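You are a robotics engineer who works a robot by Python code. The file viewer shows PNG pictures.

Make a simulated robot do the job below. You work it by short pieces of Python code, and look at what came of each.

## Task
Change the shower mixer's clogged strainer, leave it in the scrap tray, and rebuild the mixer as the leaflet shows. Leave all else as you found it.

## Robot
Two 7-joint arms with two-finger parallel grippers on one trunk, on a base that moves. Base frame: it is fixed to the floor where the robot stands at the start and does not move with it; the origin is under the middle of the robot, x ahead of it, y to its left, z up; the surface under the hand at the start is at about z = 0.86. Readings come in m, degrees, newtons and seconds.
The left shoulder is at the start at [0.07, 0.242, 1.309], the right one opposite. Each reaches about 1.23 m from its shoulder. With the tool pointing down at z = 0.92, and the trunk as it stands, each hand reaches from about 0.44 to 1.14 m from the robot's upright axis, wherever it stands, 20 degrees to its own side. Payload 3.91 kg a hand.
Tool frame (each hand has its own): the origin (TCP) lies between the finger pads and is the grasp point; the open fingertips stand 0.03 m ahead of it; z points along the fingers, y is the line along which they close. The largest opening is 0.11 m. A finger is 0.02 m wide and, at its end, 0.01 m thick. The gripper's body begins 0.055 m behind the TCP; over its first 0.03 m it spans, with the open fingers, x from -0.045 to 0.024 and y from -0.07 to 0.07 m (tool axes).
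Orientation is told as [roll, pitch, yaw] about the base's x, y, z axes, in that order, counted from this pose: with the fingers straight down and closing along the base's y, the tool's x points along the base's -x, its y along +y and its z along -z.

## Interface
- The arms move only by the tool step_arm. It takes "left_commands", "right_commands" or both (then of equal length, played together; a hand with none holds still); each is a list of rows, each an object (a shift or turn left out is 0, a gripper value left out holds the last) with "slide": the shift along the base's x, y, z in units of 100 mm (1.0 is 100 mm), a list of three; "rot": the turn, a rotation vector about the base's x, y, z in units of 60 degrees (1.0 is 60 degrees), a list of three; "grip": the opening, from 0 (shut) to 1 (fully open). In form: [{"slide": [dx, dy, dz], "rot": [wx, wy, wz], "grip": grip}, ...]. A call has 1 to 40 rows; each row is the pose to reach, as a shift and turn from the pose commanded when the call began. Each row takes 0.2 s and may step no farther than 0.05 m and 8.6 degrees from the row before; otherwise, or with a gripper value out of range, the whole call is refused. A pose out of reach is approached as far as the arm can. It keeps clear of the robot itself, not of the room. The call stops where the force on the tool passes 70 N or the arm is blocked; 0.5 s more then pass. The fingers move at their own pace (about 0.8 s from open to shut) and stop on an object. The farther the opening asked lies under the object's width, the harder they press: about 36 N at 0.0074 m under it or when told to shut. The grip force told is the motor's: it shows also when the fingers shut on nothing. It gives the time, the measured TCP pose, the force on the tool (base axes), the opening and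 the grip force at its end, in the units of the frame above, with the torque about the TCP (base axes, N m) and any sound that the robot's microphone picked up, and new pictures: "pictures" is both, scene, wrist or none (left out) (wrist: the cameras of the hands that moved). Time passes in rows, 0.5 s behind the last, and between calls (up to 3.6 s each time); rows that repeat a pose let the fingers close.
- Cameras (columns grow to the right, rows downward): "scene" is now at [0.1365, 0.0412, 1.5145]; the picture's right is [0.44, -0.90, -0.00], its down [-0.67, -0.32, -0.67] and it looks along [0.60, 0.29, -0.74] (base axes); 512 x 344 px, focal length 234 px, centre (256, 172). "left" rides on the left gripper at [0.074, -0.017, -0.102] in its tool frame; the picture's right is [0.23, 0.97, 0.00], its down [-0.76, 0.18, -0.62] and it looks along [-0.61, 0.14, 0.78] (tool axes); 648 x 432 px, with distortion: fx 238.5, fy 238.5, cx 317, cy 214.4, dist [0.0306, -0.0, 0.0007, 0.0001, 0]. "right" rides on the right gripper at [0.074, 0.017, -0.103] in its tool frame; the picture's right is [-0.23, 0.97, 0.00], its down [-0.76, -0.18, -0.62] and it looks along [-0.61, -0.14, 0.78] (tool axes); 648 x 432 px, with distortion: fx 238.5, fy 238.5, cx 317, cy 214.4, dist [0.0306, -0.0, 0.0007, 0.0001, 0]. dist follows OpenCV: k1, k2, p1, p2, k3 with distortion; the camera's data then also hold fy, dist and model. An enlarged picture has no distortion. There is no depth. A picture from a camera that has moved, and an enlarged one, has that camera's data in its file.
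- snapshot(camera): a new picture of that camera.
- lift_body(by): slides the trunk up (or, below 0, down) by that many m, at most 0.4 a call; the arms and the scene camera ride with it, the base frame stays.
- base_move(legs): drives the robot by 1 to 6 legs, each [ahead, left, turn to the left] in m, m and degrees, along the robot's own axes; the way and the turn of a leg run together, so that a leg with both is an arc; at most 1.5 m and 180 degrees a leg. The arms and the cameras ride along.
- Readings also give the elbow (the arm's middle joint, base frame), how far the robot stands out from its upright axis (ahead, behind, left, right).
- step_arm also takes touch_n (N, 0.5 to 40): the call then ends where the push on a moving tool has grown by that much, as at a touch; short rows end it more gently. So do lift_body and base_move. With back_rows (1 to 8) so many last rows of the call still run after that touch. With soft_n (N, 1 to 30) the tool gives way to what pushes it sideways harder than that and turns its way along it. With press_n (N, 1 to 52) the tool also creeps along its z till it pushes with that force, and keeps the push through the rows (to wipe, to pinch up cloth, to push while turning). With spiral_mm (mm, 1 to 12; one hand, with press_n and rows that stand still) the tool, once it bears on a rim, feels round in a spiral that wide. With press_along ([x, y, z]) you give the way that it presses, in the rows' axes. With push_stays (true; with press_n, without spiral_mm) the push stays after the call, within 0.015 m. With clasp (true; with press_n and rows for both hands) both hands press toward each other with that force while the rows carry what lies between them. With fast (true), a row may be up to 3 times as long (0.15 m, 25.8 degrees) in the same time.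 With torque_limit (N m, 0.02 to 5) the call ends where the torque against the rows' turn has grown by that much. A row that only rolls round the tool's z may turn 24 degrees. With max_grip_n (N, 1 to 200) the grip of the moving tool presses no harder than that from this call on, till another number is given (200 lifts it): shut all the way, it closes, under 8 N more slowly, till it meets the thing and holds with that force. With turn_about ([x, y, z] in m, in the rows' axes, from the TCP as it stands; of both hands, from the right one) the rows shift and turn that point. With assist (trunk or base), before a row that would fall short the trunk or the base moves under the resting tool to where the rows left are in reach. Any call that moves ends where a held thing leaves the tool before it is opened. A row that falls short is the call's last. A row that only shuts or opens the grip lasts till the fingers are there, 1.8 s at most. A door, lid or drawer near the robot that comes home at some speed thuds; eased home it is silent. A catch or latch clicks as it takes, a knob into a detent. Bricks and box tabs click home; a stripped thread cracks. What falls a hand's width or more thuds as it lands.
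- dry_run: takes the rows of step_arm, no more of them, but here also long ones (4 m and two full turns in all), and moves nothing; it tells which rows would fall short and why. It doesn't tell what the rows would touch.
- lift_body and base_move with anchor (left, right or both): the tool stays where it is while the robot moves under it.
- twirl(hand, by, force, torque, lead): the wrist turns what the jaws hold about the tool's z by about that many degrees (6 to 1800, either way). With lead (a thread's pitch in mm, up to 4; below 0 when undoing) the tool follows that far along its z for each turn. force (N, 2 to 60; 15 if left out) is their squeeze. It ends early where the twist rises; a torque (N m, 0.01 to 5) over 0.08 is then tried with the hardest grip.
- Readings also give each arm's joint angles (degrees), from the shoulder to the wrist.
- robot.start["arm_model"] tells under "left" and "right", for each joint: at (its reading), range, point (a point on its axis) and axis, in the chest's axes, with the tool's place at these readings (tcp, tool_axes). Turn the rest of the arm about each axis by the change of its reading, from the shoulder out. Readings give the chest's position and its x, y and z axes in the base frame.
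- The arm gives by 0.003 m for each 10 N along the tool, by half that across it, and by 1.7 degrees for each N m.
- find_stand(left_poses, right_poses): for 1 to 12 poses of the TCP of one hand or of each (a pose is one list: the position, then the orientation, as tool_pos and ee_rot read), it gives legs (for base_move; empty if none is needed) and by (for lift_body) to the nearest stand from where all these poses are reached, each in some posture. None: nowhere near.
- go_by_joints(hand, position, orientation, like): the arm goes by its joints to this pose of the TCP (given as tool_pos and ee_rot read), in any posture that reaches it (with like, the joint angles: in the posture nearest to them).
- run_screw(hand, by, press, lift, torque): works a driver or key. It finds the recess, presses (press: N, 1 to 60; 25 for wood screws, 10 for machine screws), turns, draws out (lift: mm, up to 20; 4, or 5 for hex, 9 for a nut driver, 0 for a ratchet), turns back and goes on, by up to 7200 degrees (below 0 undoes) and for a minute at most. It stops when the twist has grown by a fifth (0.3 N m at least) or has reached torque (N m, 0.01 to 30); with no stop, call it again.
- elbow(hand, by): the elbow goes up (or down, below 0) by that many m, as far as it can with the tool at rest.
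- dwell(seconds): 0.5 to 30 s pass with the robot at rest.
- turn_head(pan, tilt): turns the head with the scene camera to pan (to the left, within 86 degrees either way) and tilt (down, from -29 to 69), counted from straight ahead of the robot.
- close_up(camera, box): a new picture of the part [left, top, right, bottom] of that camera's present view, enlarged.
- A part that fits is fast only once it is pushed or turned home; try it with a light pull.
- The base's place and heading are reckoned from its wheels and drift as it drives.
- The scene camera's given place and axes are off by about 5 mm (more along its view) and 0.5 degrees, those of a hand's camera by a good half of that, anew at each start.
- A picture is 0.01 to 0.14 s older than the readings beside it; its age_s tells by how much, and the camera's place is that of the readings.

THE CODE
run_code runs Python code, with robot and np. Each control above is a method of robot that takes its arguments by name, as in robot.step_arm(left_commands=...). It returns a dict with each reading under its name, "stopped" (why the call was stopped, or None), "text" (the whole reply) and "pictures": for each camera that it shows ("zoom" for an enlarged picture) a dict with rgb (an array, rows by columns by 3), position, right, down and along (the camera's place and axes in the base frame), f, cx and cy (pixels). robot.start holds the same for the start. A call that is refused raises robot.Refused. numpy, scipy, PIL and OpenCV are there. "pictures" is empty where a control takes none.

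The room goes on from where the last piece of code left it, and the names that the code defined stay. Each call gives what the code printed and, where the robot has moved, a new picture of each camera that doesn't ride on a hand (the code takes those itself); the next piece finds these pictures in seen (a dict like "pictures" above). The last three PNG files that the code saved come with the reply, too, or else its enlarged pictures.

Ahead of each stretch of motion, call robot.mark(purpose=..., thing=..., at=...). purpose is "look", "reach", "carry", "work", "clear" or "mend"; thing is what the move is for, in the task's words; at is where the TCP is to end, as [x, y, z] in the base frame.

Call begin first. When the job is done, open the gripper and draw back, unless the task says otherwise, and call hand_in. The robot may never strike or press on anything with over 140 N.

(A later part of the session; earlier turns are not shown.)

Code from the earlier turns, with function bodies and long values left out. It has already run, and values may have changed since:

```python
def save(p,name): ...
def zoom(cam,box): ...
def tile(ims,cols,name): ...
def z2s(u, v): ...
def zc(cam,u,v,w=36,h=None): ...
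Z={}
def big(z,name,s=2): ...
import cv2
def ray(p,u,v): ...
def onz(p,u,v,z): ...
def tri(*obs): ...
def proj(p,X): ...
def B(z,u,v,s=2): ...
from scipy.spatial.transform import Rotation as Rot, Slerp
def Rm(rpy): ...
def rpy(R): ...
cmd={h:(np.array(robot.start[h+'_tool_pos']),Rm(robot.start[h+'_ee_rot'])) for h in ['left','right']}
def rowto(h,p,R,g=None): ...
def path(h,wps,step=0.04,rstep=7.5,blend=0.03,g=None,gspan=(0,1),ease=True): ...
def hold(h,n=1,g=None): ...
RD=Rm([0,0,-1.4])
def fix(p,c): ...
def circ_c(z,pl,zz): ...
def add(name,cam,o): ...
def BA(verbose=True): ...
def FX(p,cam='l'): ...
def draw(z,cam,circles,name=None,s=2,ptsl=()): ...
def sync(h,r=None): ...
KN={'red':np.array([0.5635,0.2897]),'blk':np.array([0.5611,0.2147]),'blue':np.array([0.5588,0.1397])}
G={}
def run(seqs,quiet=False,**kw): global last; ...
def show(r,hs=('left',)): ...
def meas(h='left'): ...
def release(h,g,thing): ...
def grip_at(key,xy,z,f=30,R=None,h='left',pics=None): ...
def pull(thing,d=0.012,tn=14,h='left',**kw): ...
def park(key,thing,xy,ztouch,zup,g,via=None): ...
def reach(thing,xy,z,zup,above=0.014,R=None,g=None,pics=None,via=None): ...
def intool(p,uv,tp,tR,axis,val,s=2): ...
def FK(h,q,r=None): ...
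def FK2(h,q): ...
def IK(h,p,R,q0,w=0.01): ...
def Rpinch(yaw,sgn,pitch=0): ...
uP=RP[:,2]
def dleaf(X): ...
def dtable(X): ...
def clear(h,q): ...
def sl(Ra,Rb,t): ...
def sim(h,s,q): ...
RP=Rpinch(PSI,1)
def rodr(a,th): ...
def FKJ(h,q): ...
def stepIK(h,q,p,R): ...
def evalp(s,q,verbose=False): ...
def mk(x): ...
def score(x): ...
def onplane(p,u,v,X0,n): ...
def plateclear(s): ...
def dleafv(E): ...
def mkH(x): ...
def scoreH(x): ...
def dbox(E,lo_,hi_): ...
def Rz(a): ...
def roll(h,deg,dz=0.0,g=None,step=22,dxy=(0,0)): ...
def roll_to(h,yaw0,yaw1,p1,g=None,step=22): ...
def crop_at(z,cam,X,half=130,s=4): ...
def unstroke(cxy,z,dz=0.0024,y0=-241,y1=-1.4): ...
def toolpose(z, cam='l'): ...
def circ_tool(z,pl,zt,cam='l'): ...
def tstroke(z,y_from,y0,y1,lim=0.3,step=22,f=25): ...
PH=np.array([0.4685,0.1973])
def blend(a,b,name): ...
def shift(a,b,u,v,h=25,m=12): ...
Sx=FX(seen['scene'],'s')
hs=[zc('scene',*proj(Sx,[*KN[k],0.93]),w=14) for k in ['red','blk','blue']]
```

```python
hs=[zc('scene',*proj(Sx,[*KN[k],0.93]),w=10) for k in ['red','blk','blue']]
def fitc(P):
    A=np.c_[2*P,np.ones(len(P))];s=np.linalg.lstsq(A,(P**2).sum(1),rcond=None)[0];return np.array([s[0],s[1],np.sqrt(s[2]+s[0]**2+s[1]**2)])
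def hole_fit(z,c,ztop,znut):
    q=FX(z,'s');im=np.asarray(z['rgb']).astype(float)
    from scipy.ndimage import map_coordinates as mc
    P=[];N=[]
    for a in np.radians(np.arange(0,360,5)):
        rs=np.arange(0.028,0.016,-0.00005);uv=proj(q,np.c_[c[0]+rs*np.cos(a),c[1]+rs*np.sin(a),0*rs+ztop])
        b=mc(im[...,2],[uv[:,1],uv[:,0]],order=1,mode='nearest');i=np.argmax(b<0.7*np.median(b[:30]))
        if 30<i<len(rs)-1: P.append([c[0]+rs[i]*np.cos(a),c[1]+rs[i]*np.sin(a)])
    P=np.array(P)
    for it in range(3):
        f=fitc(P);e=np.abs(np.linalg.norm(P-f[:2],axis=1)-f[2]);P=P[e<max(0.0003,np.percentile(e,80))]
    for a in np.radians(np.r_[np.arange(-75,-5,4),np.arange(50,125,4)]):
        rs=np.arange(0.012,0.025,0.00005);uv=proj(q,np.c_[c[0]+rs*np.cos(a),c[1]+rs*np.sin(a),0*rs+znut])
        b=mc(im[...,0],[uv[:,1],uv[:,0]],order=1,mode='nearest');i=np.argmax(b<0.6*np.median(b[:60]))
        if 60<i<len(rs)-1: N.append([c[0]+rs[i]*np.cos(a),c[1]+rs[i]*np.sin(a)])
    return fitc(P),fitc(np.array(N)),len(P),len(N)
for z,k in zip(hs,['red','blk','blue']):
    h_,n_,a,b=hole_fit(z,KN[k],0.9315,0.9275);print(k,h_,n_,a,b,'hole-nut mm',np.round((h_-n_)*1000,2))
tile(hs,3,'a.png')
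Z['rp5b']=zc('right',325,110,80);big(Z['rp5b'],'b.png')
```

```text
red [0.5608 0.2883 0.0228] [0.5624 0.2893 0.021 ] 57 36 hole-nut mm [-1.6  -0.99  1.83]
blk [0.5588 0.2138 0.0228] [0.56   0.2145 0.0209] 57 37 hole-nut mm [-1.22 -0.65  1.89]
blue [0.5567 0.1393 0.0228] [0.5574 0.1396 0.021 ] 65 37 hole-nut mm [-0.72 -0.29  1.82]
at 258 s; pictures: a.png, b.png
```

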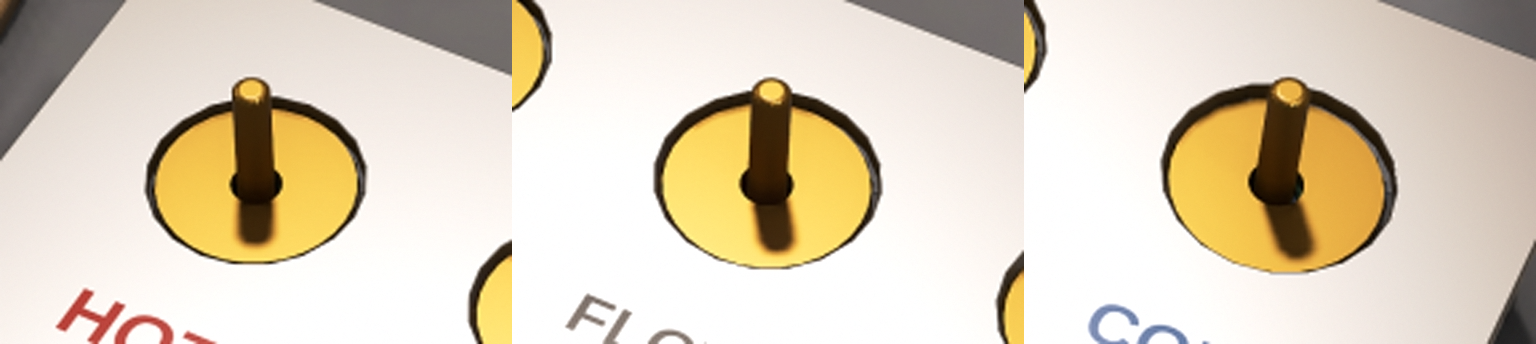

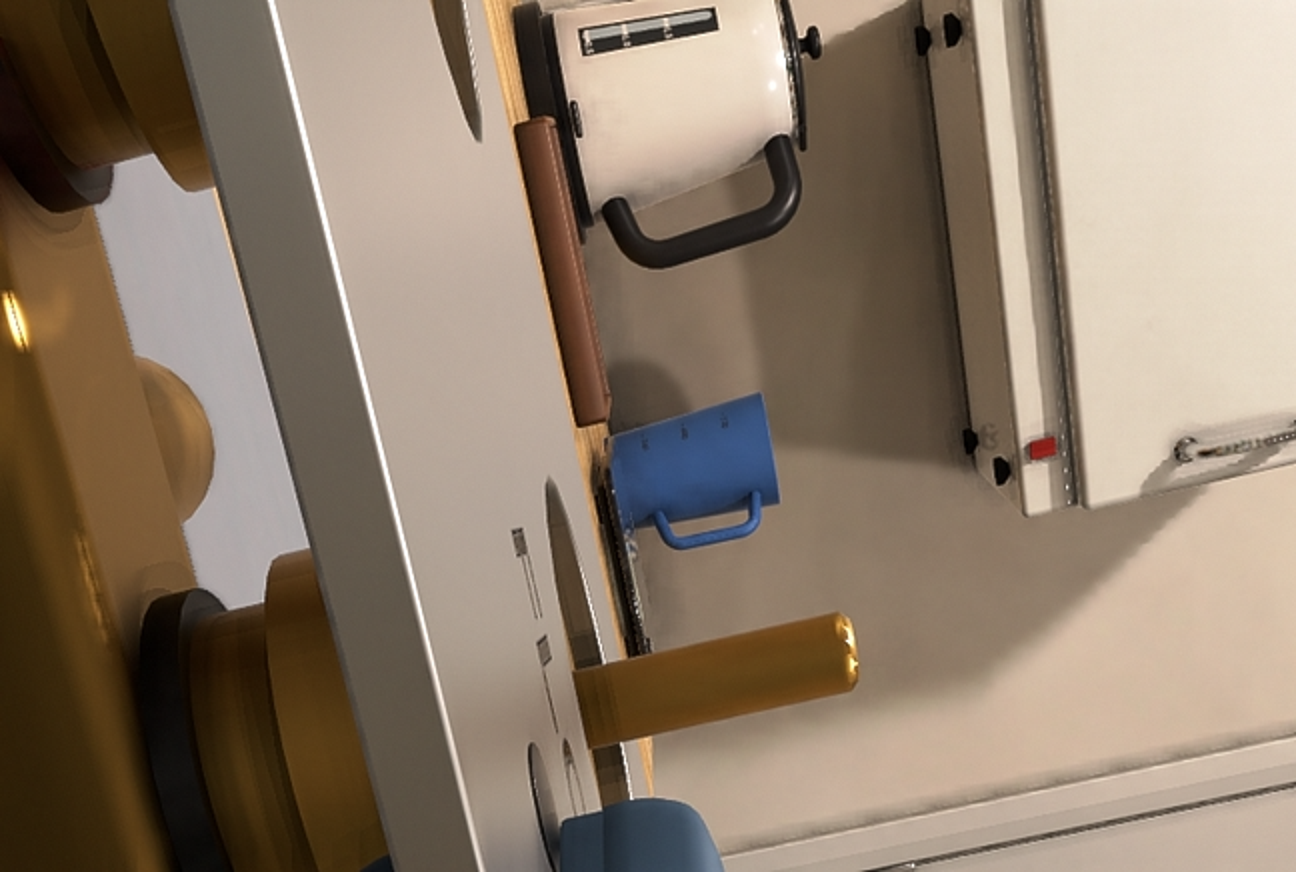

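```python
PH2=PH+[0.0008,0.0003]
RP2=Rot.from_rotvec(np.radians(0.35)*uP).as_matrix()@RP
robot.mark(purpose='mend',thing='cover plate',at=[*PH2,0.921])
s=[(np.array([*PH2,0.9332]),RP2,None)]+[(np.array([*PH2,z_]),RP2,None) for z_ in np.arange(0.931,0.9165,-0.002)]
r=run({'right':s},touch_n=6)
Z['pl5']=zc('scene',258,205,60);Z['rp6']=zc('right',300,110,160)
blend(Z['pl0'],Z['pl5'],'a.png');blend(Z['rp0'],Z['rp6'],'b.png')
```

```text
right pos [0.4674, 0.1972, 0.9234] err [-1.9 -0.4  0. ] rot [89.9, 0.0, -75.1] F [-0.8, -0.6, -2.1] T [-0.04, 0.14, 0.01] gap 0.0046 gf 36.3
   t 260.1 stopped: stopped in row 8 (right hand): the force on the tool changed by as much as was asked; the commanded pose now l |
at 260 s; pictures: scene, a.png, b.png
```

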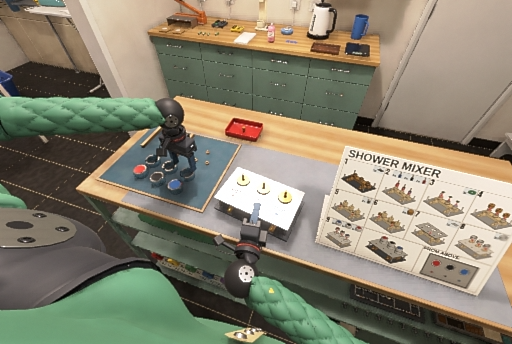

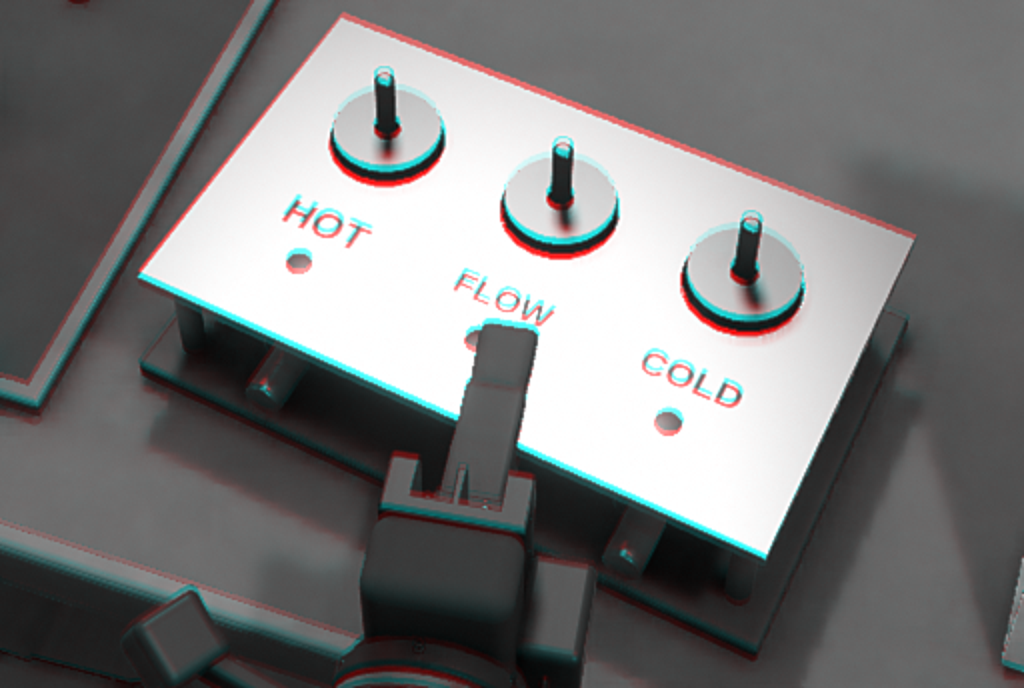

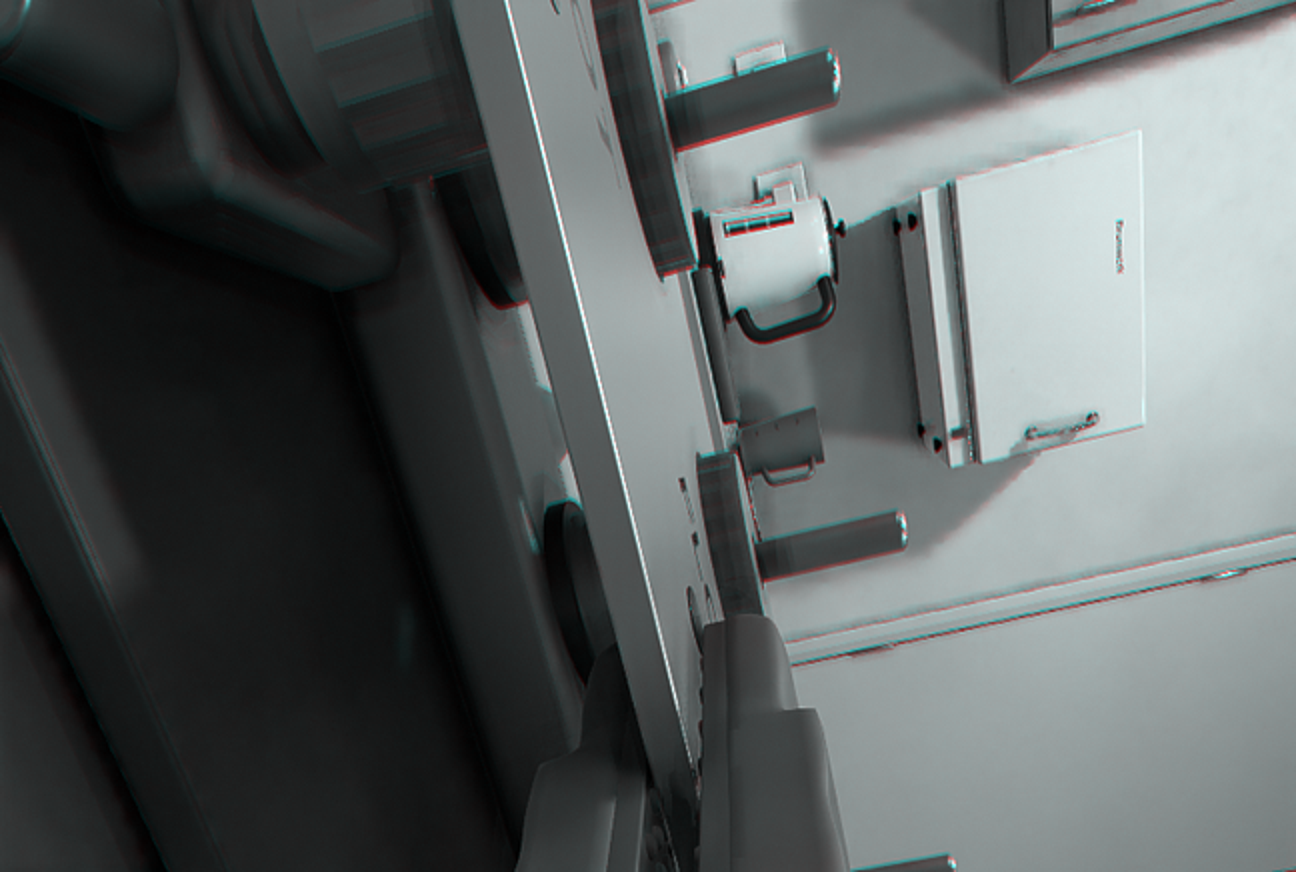

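```python
RE=np.array([0.335,0.12,0.94])
robot.mark(purpose='clear',thing='cover plate',at=[float(v) for v in RE])
r=run({'right':hold('right',1,0.03)},quiet=True)
p=cmd['right'][0]
s=path('right',[(p-0.06*uP,RP),(RE,Rpinch(24,1))],step=0.03,blend=0.015)
dr=robot.dry_run(right_commands=[rowto('right',*v) for v in s])['text'];print(dr);assert dr.startswith('every')
r=run({'right':s})
def pick(key,thing,f):
    pc=G[key]['parkcmd']
    robot.mark(purpose='reach',thing=thing,at=[float(v) for v in pc])
    s=path('left',[(pc+[0,0,0.012],RD)],step=0.03) if cmd['left'][0][2]>pc[2]+0.016 else []
    s+= [(pc+[0,0,0.003],RD,None),(pc.copy(),RD,None),(pc.copy(),RD,0.0)]
    r=run({'left':s},max_grip_n=f)
    return r
r=pick('c_blue','cold collar',25)
assert 0.047<r['left_finger_gap']<0.053
Z['cb0']=zc('left',320,165,85)
def bring(thing,xy,zfinal,zhover,zup):
    robot.mark(purpose='carry',thing=thing,at=[*map(float,xy),zfinal])
    p=cmd['left'][0]
    mid=[(p[0]+xy[0])/2,max(0.40,(p[1]+xy[1])/2),zup]
    s=path('left',[([p[0],p[1],p[2]+0.065],RD),(mid,RD),([*xy,zup],RD),([*xy,zhover+0.012],RD)],blend=0.022)
    s+=[(np.array([*xy,zhover+0.004]),RD,None),(np.array([*xy,zhover]),RD,None)]
    return run({'left':s})
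r=bring('cold collar',KN['blue'],0.955,0.970,1.028)
Z['cb1']=zc('left',320,165,85);big(Z['cb1'],'a.png');big(zc('scene',265,190,42),'b.png')
```

```text
every row is in reach
right pos [0.3336, 0.1189, 0.939] err [-1.4 -1.1 -1. ] rot [89.9, 0.0, -66.1] F [0.3, -0.4, 0.5] T [0.0, 0.04, 0.02] gap 0.0298 gf 0.1
   t 262.7 stopped:  | 
left pos [0.5355, 0.5105, 0.8983] err [0.5 0.5 0.5] rot [0.0, 0.0, -1.6] F [-0.9, 0.0, 2.7] T [0.03, 0.03, 0.0] gap 0.0504 gf 21.2
   t 265.3 stopped:  | 
left pos [0.5575, 0.1392, 0.9691] err [-1.3 -0.5 -0.9] rot [-0.1, 0.0, -1.5] F [-0.1, 0.0, 0.1] T [-0.02, 0.01, 0.0] gap 0.0504 gf 21.4
   t 268.9 stopped:  |
at 269 s; pictures: scene, a.png, b.png
```

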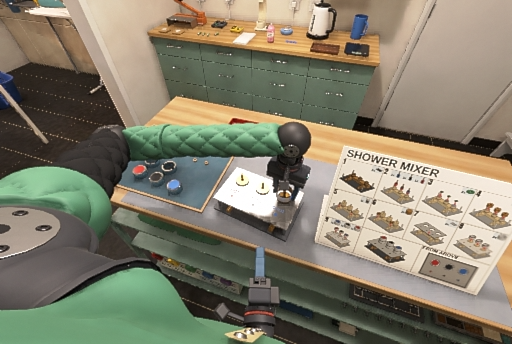

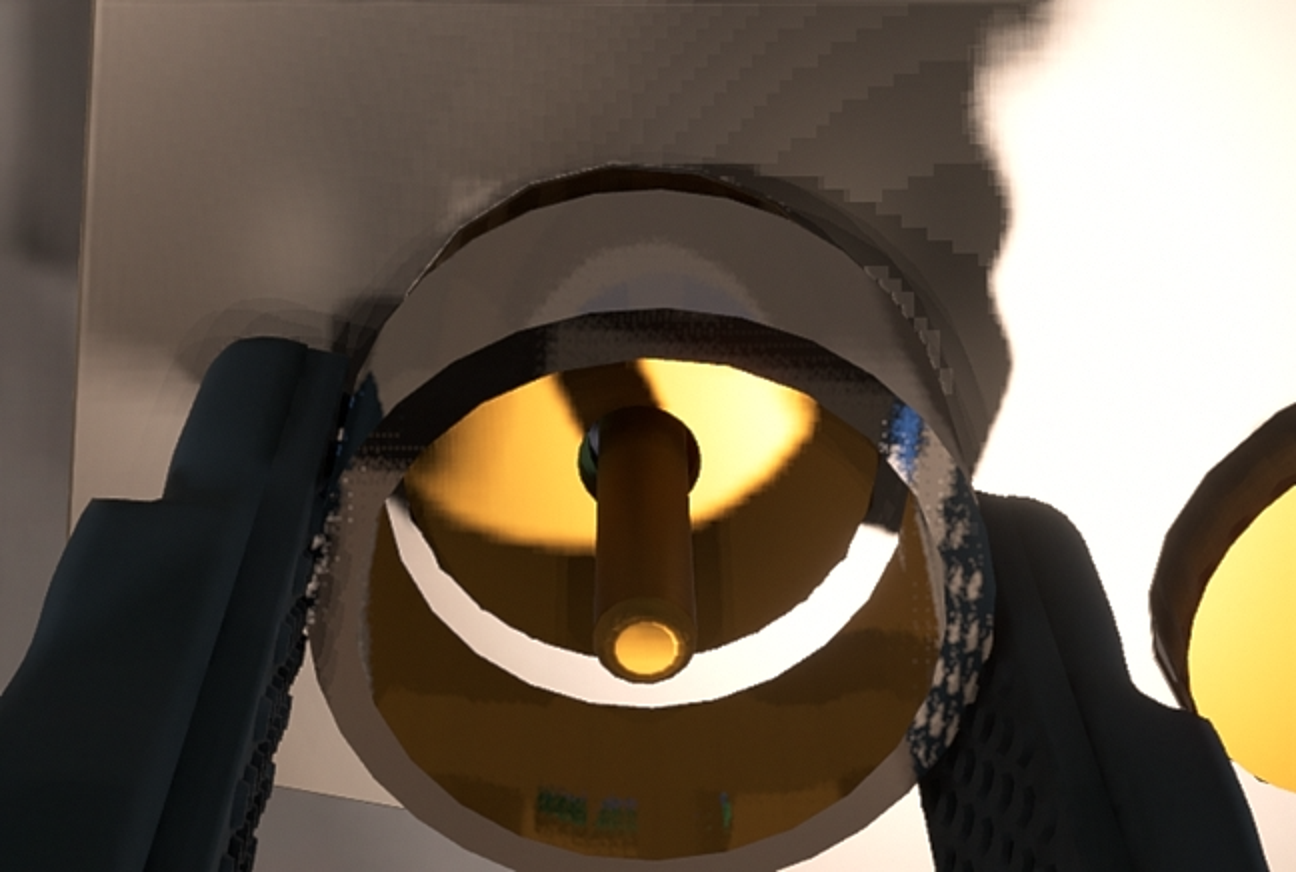

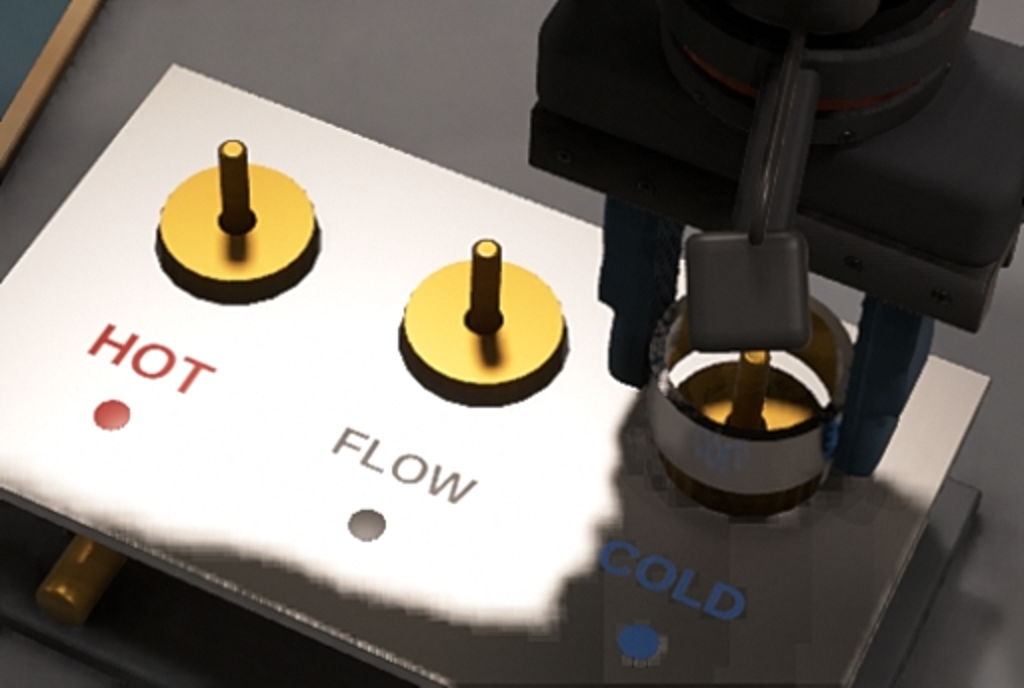

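```python
z=Z['cb1']
for zt in [0.033,0.035,0.037]:
    print(zt,'inner',circ_tool(z,[(385,497),(430,605),(540,685),(650,708),(760,690),(860,615),(898,535)],zt),'outer',circ_tool(z,[(405,297),(470,240),(560,203),(650,190),(760,205),(860,262)],zt))
for zt in [0.012,0.014,0.016]:
    print(zt,'top inner',circ_tool(z,[(368,640),(400,482),(500,390),(645,358),(790,388),(890,465),(945,620),(905,742),(790,830),(650,858),(500,825),(400,735)],zt))
for zt in [0.040,0.042,0.044]:
    print(zt,'nut',circ_tool(z,[(408,505),(480,607),(580,652),(720,650),(800,612),(845,562),(878,455)],zt),'hole',circ_tool(z,[(579,462),(600,420),(642,405),(685,425),(701,462),(690,495),(595,497)],zt))
for zt in [0.010,0.012,0.014]:
    print(zt,'stem',circ_tool(z,[(594,642),(610,672),(645,684),(680,672),(696,642),(680,610),(645,598),(610,610)],zt))
```

```text
0.033 inner [ 1.04  0.15 21.78] outer [ 0.79  0.21 25.83]
0.035 inner [-0.02  0.43 22.1 ] outer [-0.27  0.49 26.21]
0.037 inner [-1.07  0.7  22.42] outer [-1.34  0.76 26.59]
0.012 top inner [ 0.97  0.26 21.75]
0.014 top inner [-0.28  0.59 22.14]
0.016 top inner [-1.54  0.92 22.52]
0.04 nut [ 0.22 -0.22 20.7 ] hole [ 0.27 -0.32  5.28]
0.042 nut [-0.8   0.04 21.  ] hole [-0.75 -0.07  5.36]
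0.044 nut [-1.82  0.3  21.29] hole [-1.77  0.19  5.43]
0.01 stem [ 1.41 -0.52  3.73]
0.012 stem [ 0.15 -0.2   3.8 ]
0.014 stem [-1.12  0.12  3.86]
at 269 s; pictures: none, as the robot has not moved
```

```python
def lower(xy,z0,z1,tn=4,step=0.003):
    s=[(np.array([*xy,z_]),RD,None) for z_ in np.linspace(z0,z1,int(np.ceil((z0-z1)/step))+1)]
    return run({'left':s},touch_n=tn)
r=lower(KN['blue']+[0.0009,-0.0002],0.968,0.950,tn=5)
big(zc('left',320,165,85),'a.png');big(zc('scene',265,190,42),'b.png')
```

```text
left pos [0.5605, 0.141, 0.9558] err [0.8 1.5 0. ] rot [0.0, 0.0, -1.5] F [-0.6, -0.6, 2.3] T [0.05, 0.03, 0.0] gap 0.0504 gf 20.8
   t 271.0 stopped: stopped in row 8 (left hand): the force on the tool changed by as much as was asked; the commanded pose now li |
at 271 s; pictures: scene, a.png, b.png
```

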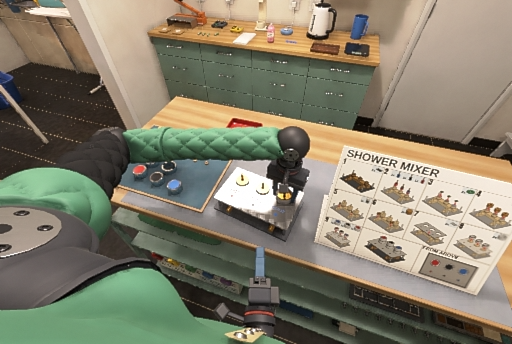

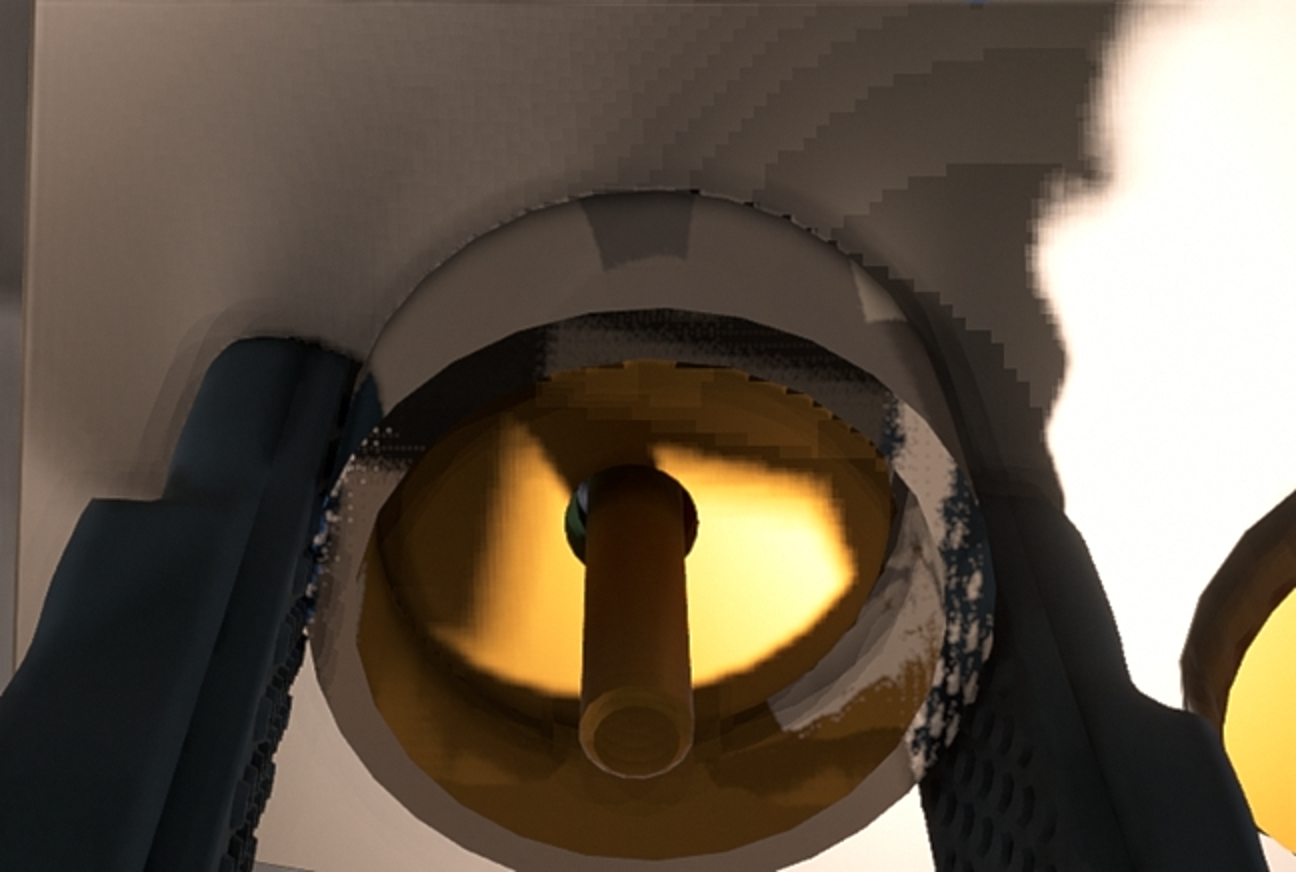

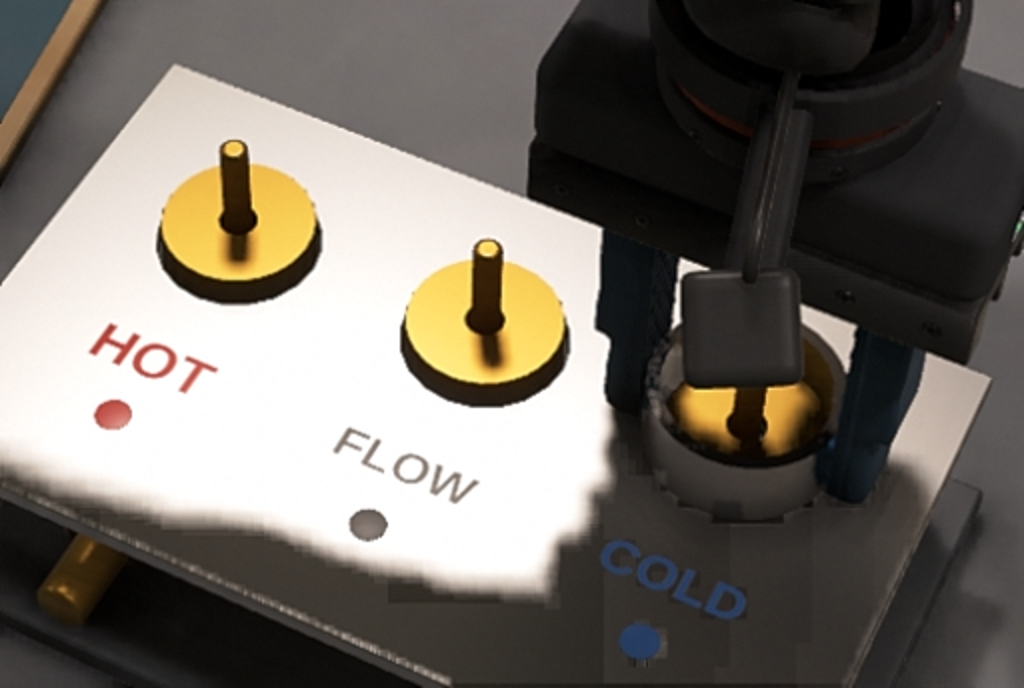

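```python
def fetch(key,thing,prev,g,f,zup):
    release('left',g,prev)
    pc=G[key]['parkcmd'];p=cmd['left'][0]
    robot.mark(purpose='reach',thing=thing,at=[float(v) for v in pc])
    mid=[(p[0]+pc[0])/2,max(0.40,(p[1]+pc[1])/2),zup]
    s=path('left',[([p[0],p[1],zup+0.005],RD),(mid,RD),(pc+[0,0,0.07],RD),(pc+[0,0,0.014],RD)],blend=0.022)
    s+=[(pc+[0,0,0.005],RD,None),(pc.copy(),RD,None),(pc.copy(),RD,0.0)]
    return run({'left':s},max_grip_n=f)
r=fetch('c_blk','flow collar','cold collar',0.065,25,1.012)
assert 0.047<r['left_finger_gap']<0.053
r=bring('flow collar',KN['blk']+[0.0004,-0.0003],0.955,0.970,1.028)
Z['cb2']=zc('left',320,165,85);big(Z['cb2'],'a.png');blend(Z['cb1'],Z['cb2'],'b.png')
```

```text
left pos [0.5353, 0.5901, 0.8975] err [ 0.3  0.1 -0.2] rot [0.0, 0.0, -1.5] F [-1.1, -1.4, 6.3] T [0.16, 0.03, -0.02] gap 0.051 gf 22.0
   t 276.2 stopped:  | 
left pos [0.5612, 0.2142, 0.9689] err [-0.3 -0.2 -1.1] rot [0.0, 0.0, -1.5] F [1.0, 0.3, -0.3] T [-0.06, 0.01, 0.0] gap 0.0508 gf 22.0
   t 279.9 stopped:  |
at 280 s; pictures: scene, a.png, b.png
```

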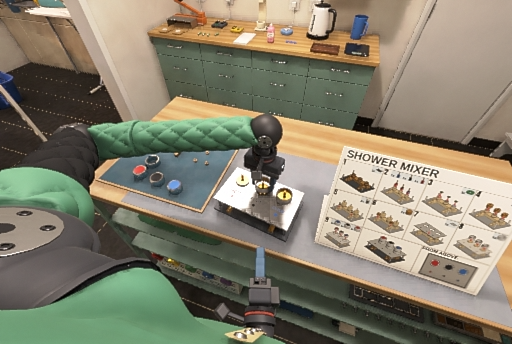

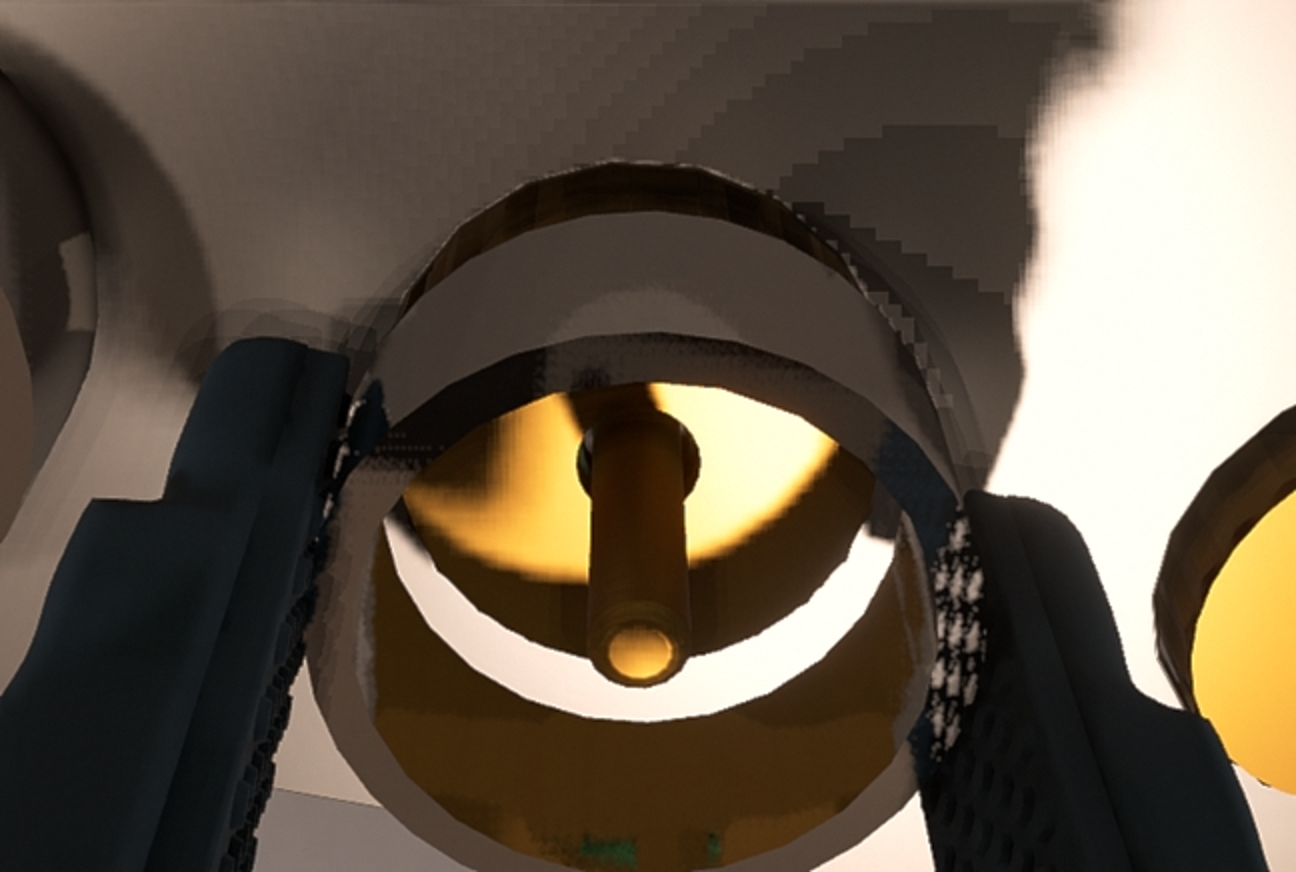

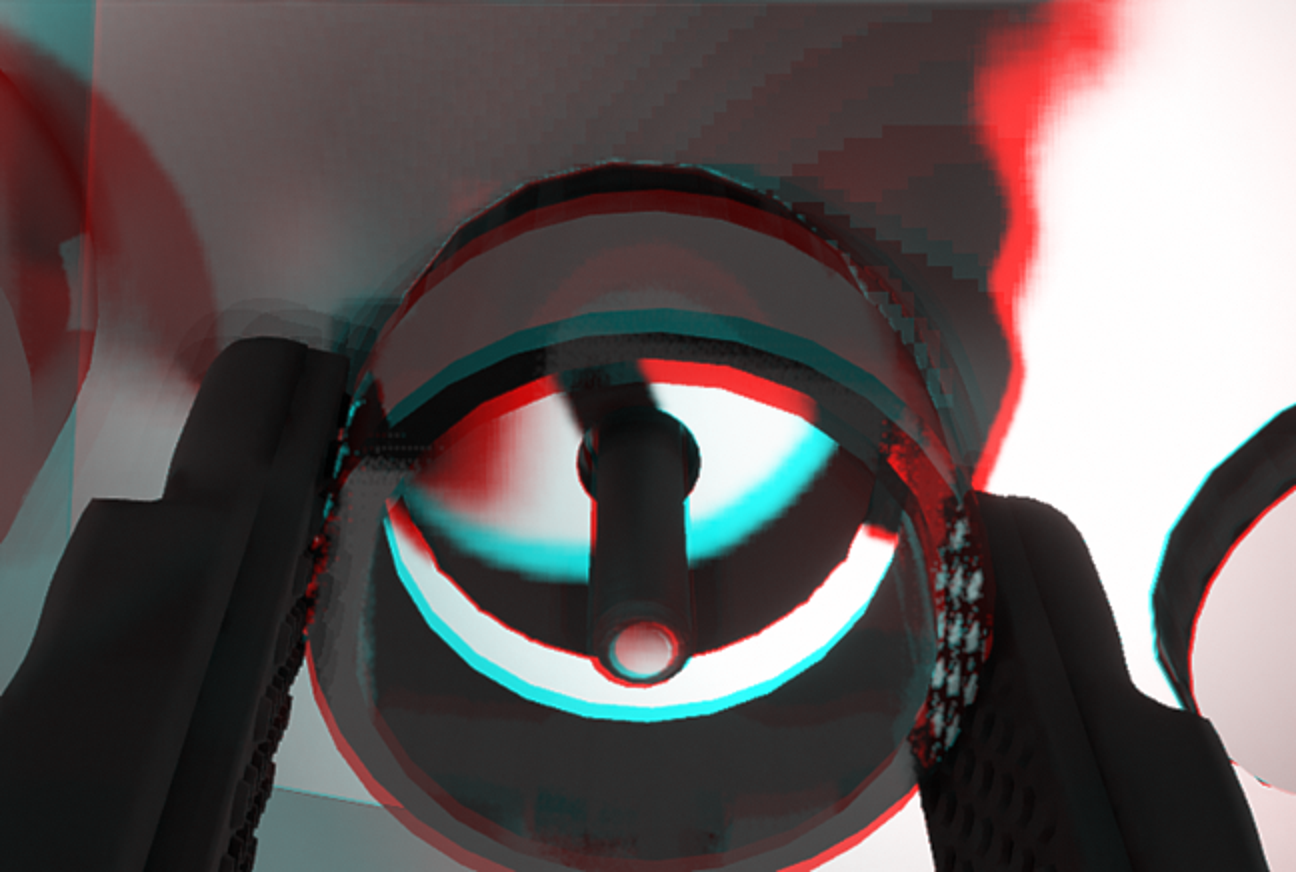

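```python
r=lower(cmd['left'][0][:2]+[-0.0008,-0.0003],0.968,0.950,tn=5)
assert r['stopped'] and r['left_tool_pos'][2]<0.958
r=fetch('c_red','hot collar','flow collar',0.065,25,1.012)
assert 0.047<r['left_finger_gap']<0.053
r=bring('hot collar',KN['red']+[0.0,-0.0003],0.955,0.970,1.028)
Z['cb3']=zc('left',320,165,85);big(Z['cb3'],'a.png');blend(Z['cb1'],Z['cb3'],'b.png')
```

```text
left pos [0.5614, 0.2139, 0.9546] err [ 0.7 -0.2  0. ] rot [0.0, 0.0, -1.5] F [0.7, -2.1, 1.7] T [0.03, -0.03, -0.02] gap 0.0508 gf 22.7
   t 282.0 stopped: stopped in row 8 (left hand): the force on the tool changed by as much as was asked; the commanded pose now li | 
left pos [0.5341, 0.6704, 0.8992] err [-0.9  0.4  0.6] rot [-0.1, -0.3, -1.6] F [-0.4, -0.9, 0.1] T [0.0, -0.02, 0.02] gap 0.0506 gf 23.8
   t 287.4 stopped:  | 
left pos [0.563, 0.2889, 0.9689] err [-0.5 -0.5 -1.1] rot [-0.1, -0.3, -1.6] F [-1.6, 0.1, -0.3] T [0.01, 0.0, 0.0] gap 0.0506 gf 23.8
   t 291.1 stopped:  |
at 291 s; pictures: scene, a.png, b.png
```

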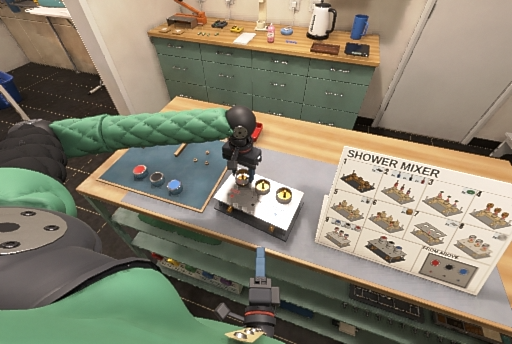

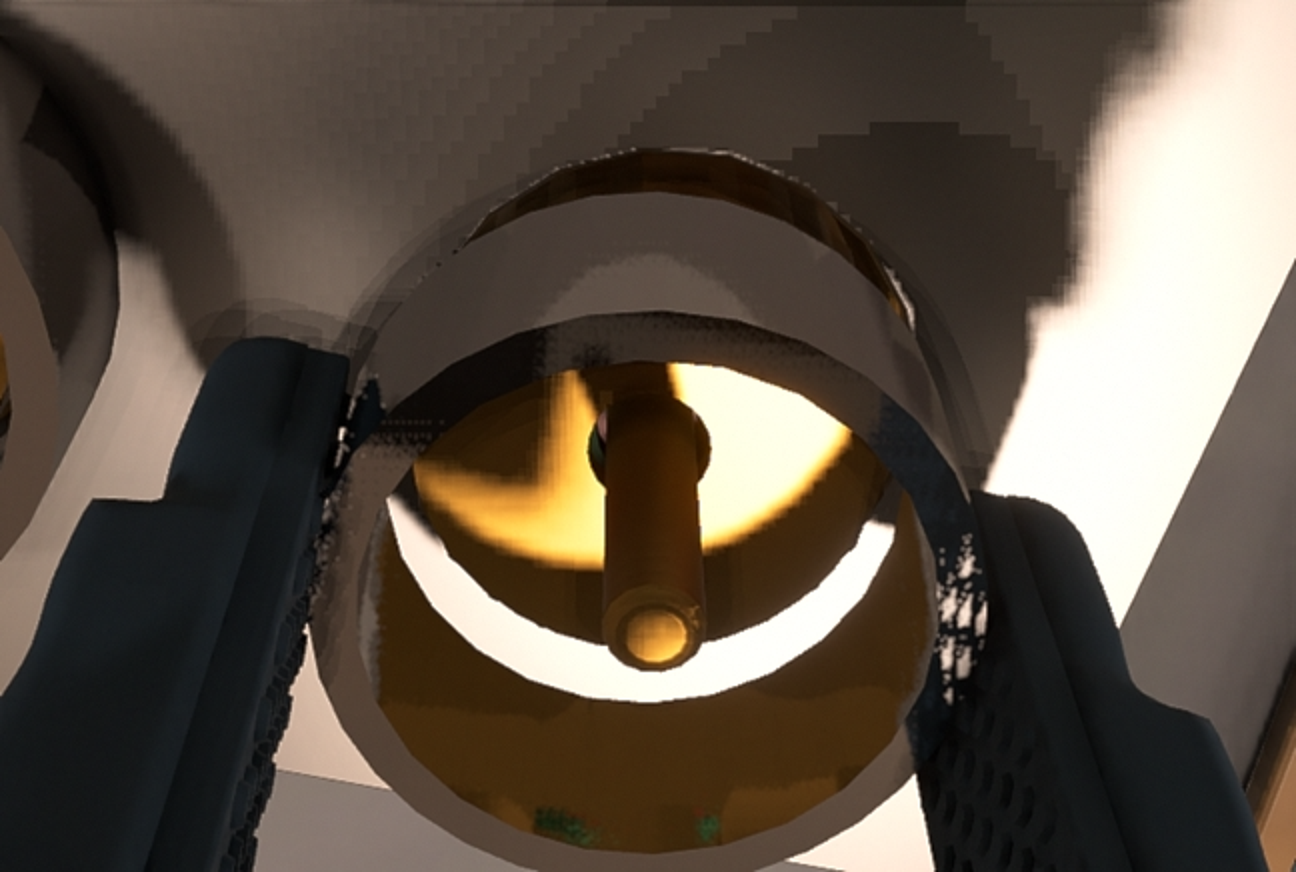

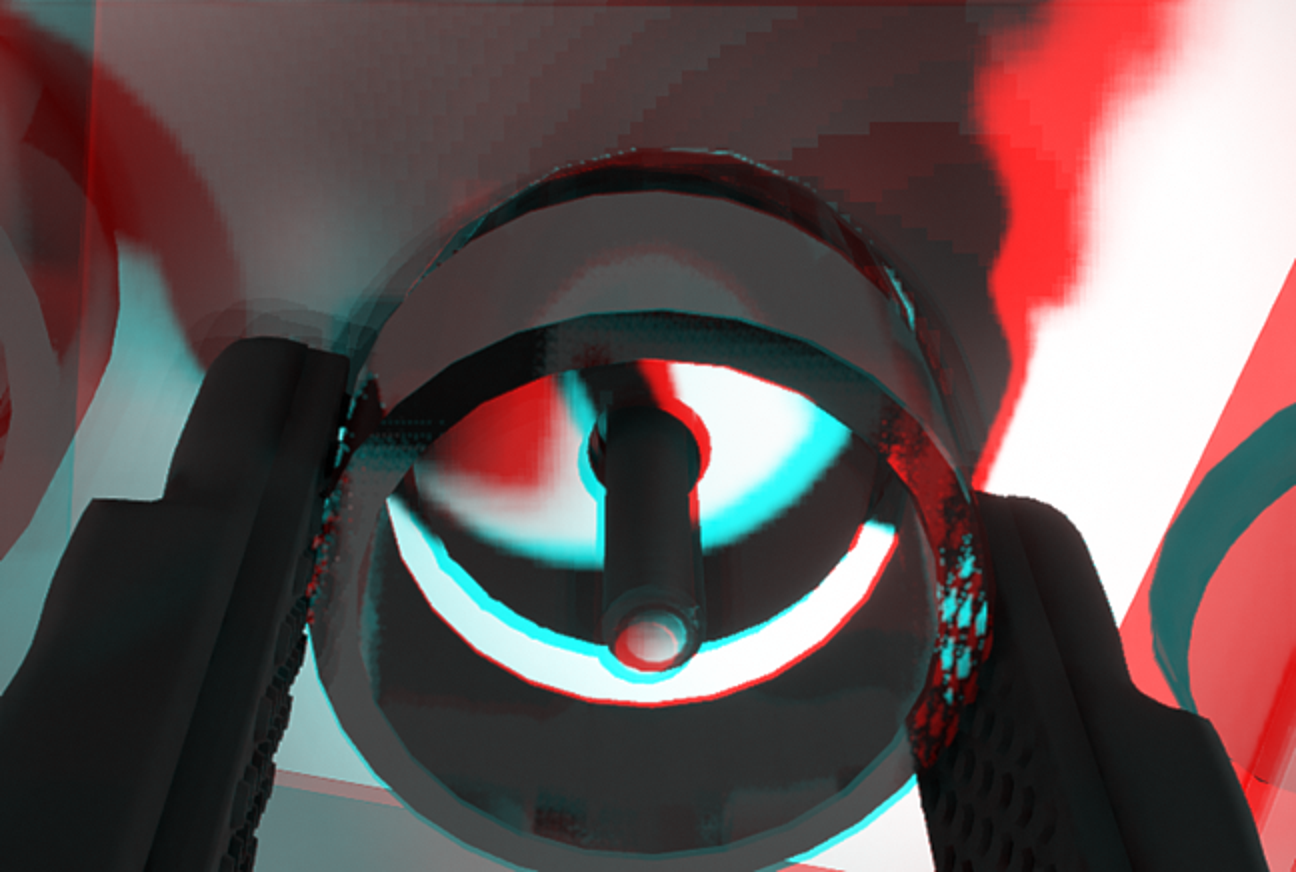

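```python
r=lower(cmd['left'][0][:2]+[-0.0002,0.0005],0.968,0.950,tn=5)
assert r['stopped'] and r['left_tool_pos'][2]<0.958
r=fetch('blue','blue knob','hot collar',0.064,30,1.012)
assert 0.044<r['left_finger_gap']<0.049
Z['kb0']=zc('left',320,175,85)
r=bring('blue knob',KN['blue'],0.978,1.000,1.04)
Z['kb1']=zc('left',320,175,85);big(Z['kb1'],'a.png');Z['kb1s']=zc('scene',275,183,36);big(Z['kb1s'],'b.png')
print(G['blue'])
```

```text
left pos [0.5626, 0.2895, 0.9563] err [-0.7 -0.4  0. ] rot [-0.1, -0.3, -1.6] F [0.9, 0.4, 0.5] T [0.0, 0.02, 0.01] gap 0.0506 gf 24.2
   t 293.0 stopped: stopped in row 7 (left hand): the force on the tool changed by as much as was asked; the commanded pose now li | 
left pos [0.469, 0.5088, 0.8998] err [-1.  -1.2  1.8] rot [0.1, -0.2, -1.6] F [-1.7, 0.3, 1.9] T [-0.03, 0.03, -0.02] gap 0.0462 gf 28.1
   t 297.8 stopped:  | 
left pos [0.5588, 0.138, 1.0002] err [ 0.  -1.7  0.2] rot [0.0, -0.2, -1.6] F [-0.3, -0.9, 0.1] T [0.04, 0.01, 0.0] gap 0.0462 gf 28.7
   t 301.6 stopped:  | 
{'meas': array([0.5586, 0.1399, 0.9773]), 'cmd': array([0.5588, 0.1397, 0.978 ]), 'F': [0.5, -4.7, -0.1], 'gap': 0.0465, 'park': array([0.468 , 0.5097, 0.898 ]), 'parkcmd': array([0.47 , 0.51 , 0.898])}
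at 302 s; pictures: scene, a.png, b.png
```

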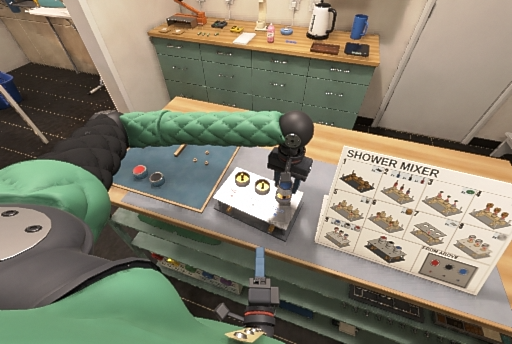

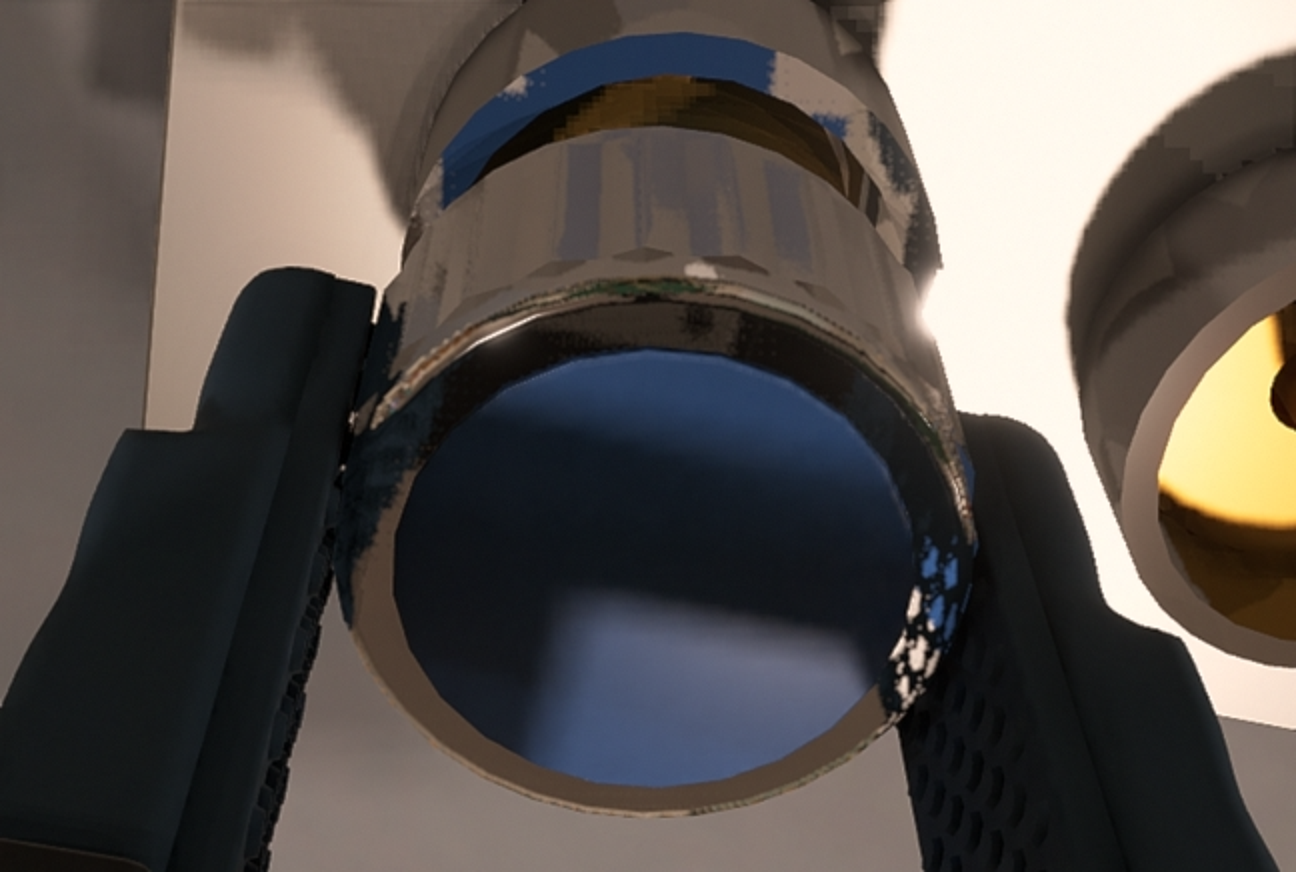

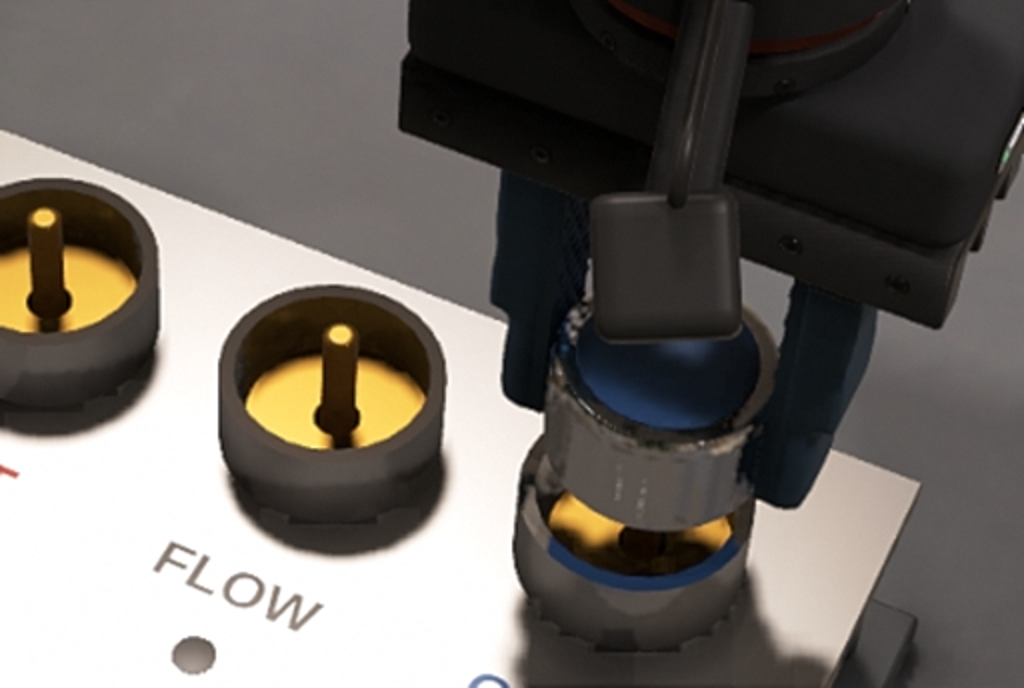

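```python
z=Z['kb1']
for zt in [0.006,0.008,0.010]:
    print(zt,'disc',circ_tool(z,[(393,560),(420,455),(500,385),(645,350),(790,380),(880,455),(914,560),(880,685),(770,765),(650,786),(520,757),(425,672)],zt))
for zt in [0.033,0.035,0.037]:
    print(zt,'knob bottom',circ_tool(z,[(440,212),(470,183),(560,140),(660,125),(760,147),(850,203),(885,243)],zt))
for zt in [0.057,0.059,0.061]:
    print(zt,'collar outer',circ_tool(z,[(403,262),(441,160),(525,77),(600,42),(670,32),(775,52),(870,115),(925,200),(941,262)],zt),'inner',circ_tool(z,[(470,183),(520,130),(590,88),(670,74),(765,92),(840,140),(880,200)],zt))
Z['kb1n']=zc('left',430,165,60);big(Z['kb1n'],'a.png')
```

```text
0.006 disc [ 2.38 -0.18 18.66]
0.008 disc [ 1.09  0.16 19.01]
0.01 disc [-0.21  0.5  19.35]
0.033 knob bottom [ 2.68 -0.37 22.94]
0.035 knob bottom [ 1.65 -0.1  23.28]
0.037 knob bottom [ 0.62  0.17 23.62]
0.057 collar outer [ 0.26  2.75 25.19] inner [ 0.46  2.59 21.54]
0.059 collar outer [-0.65  3.02 25.51] inner [-0.45  2.85 21.81]
0.061 collar outer [-1.56  3.29 25.83] inner [-1.36  3.12 22.09]
at 302 s; pictures: a.png
```

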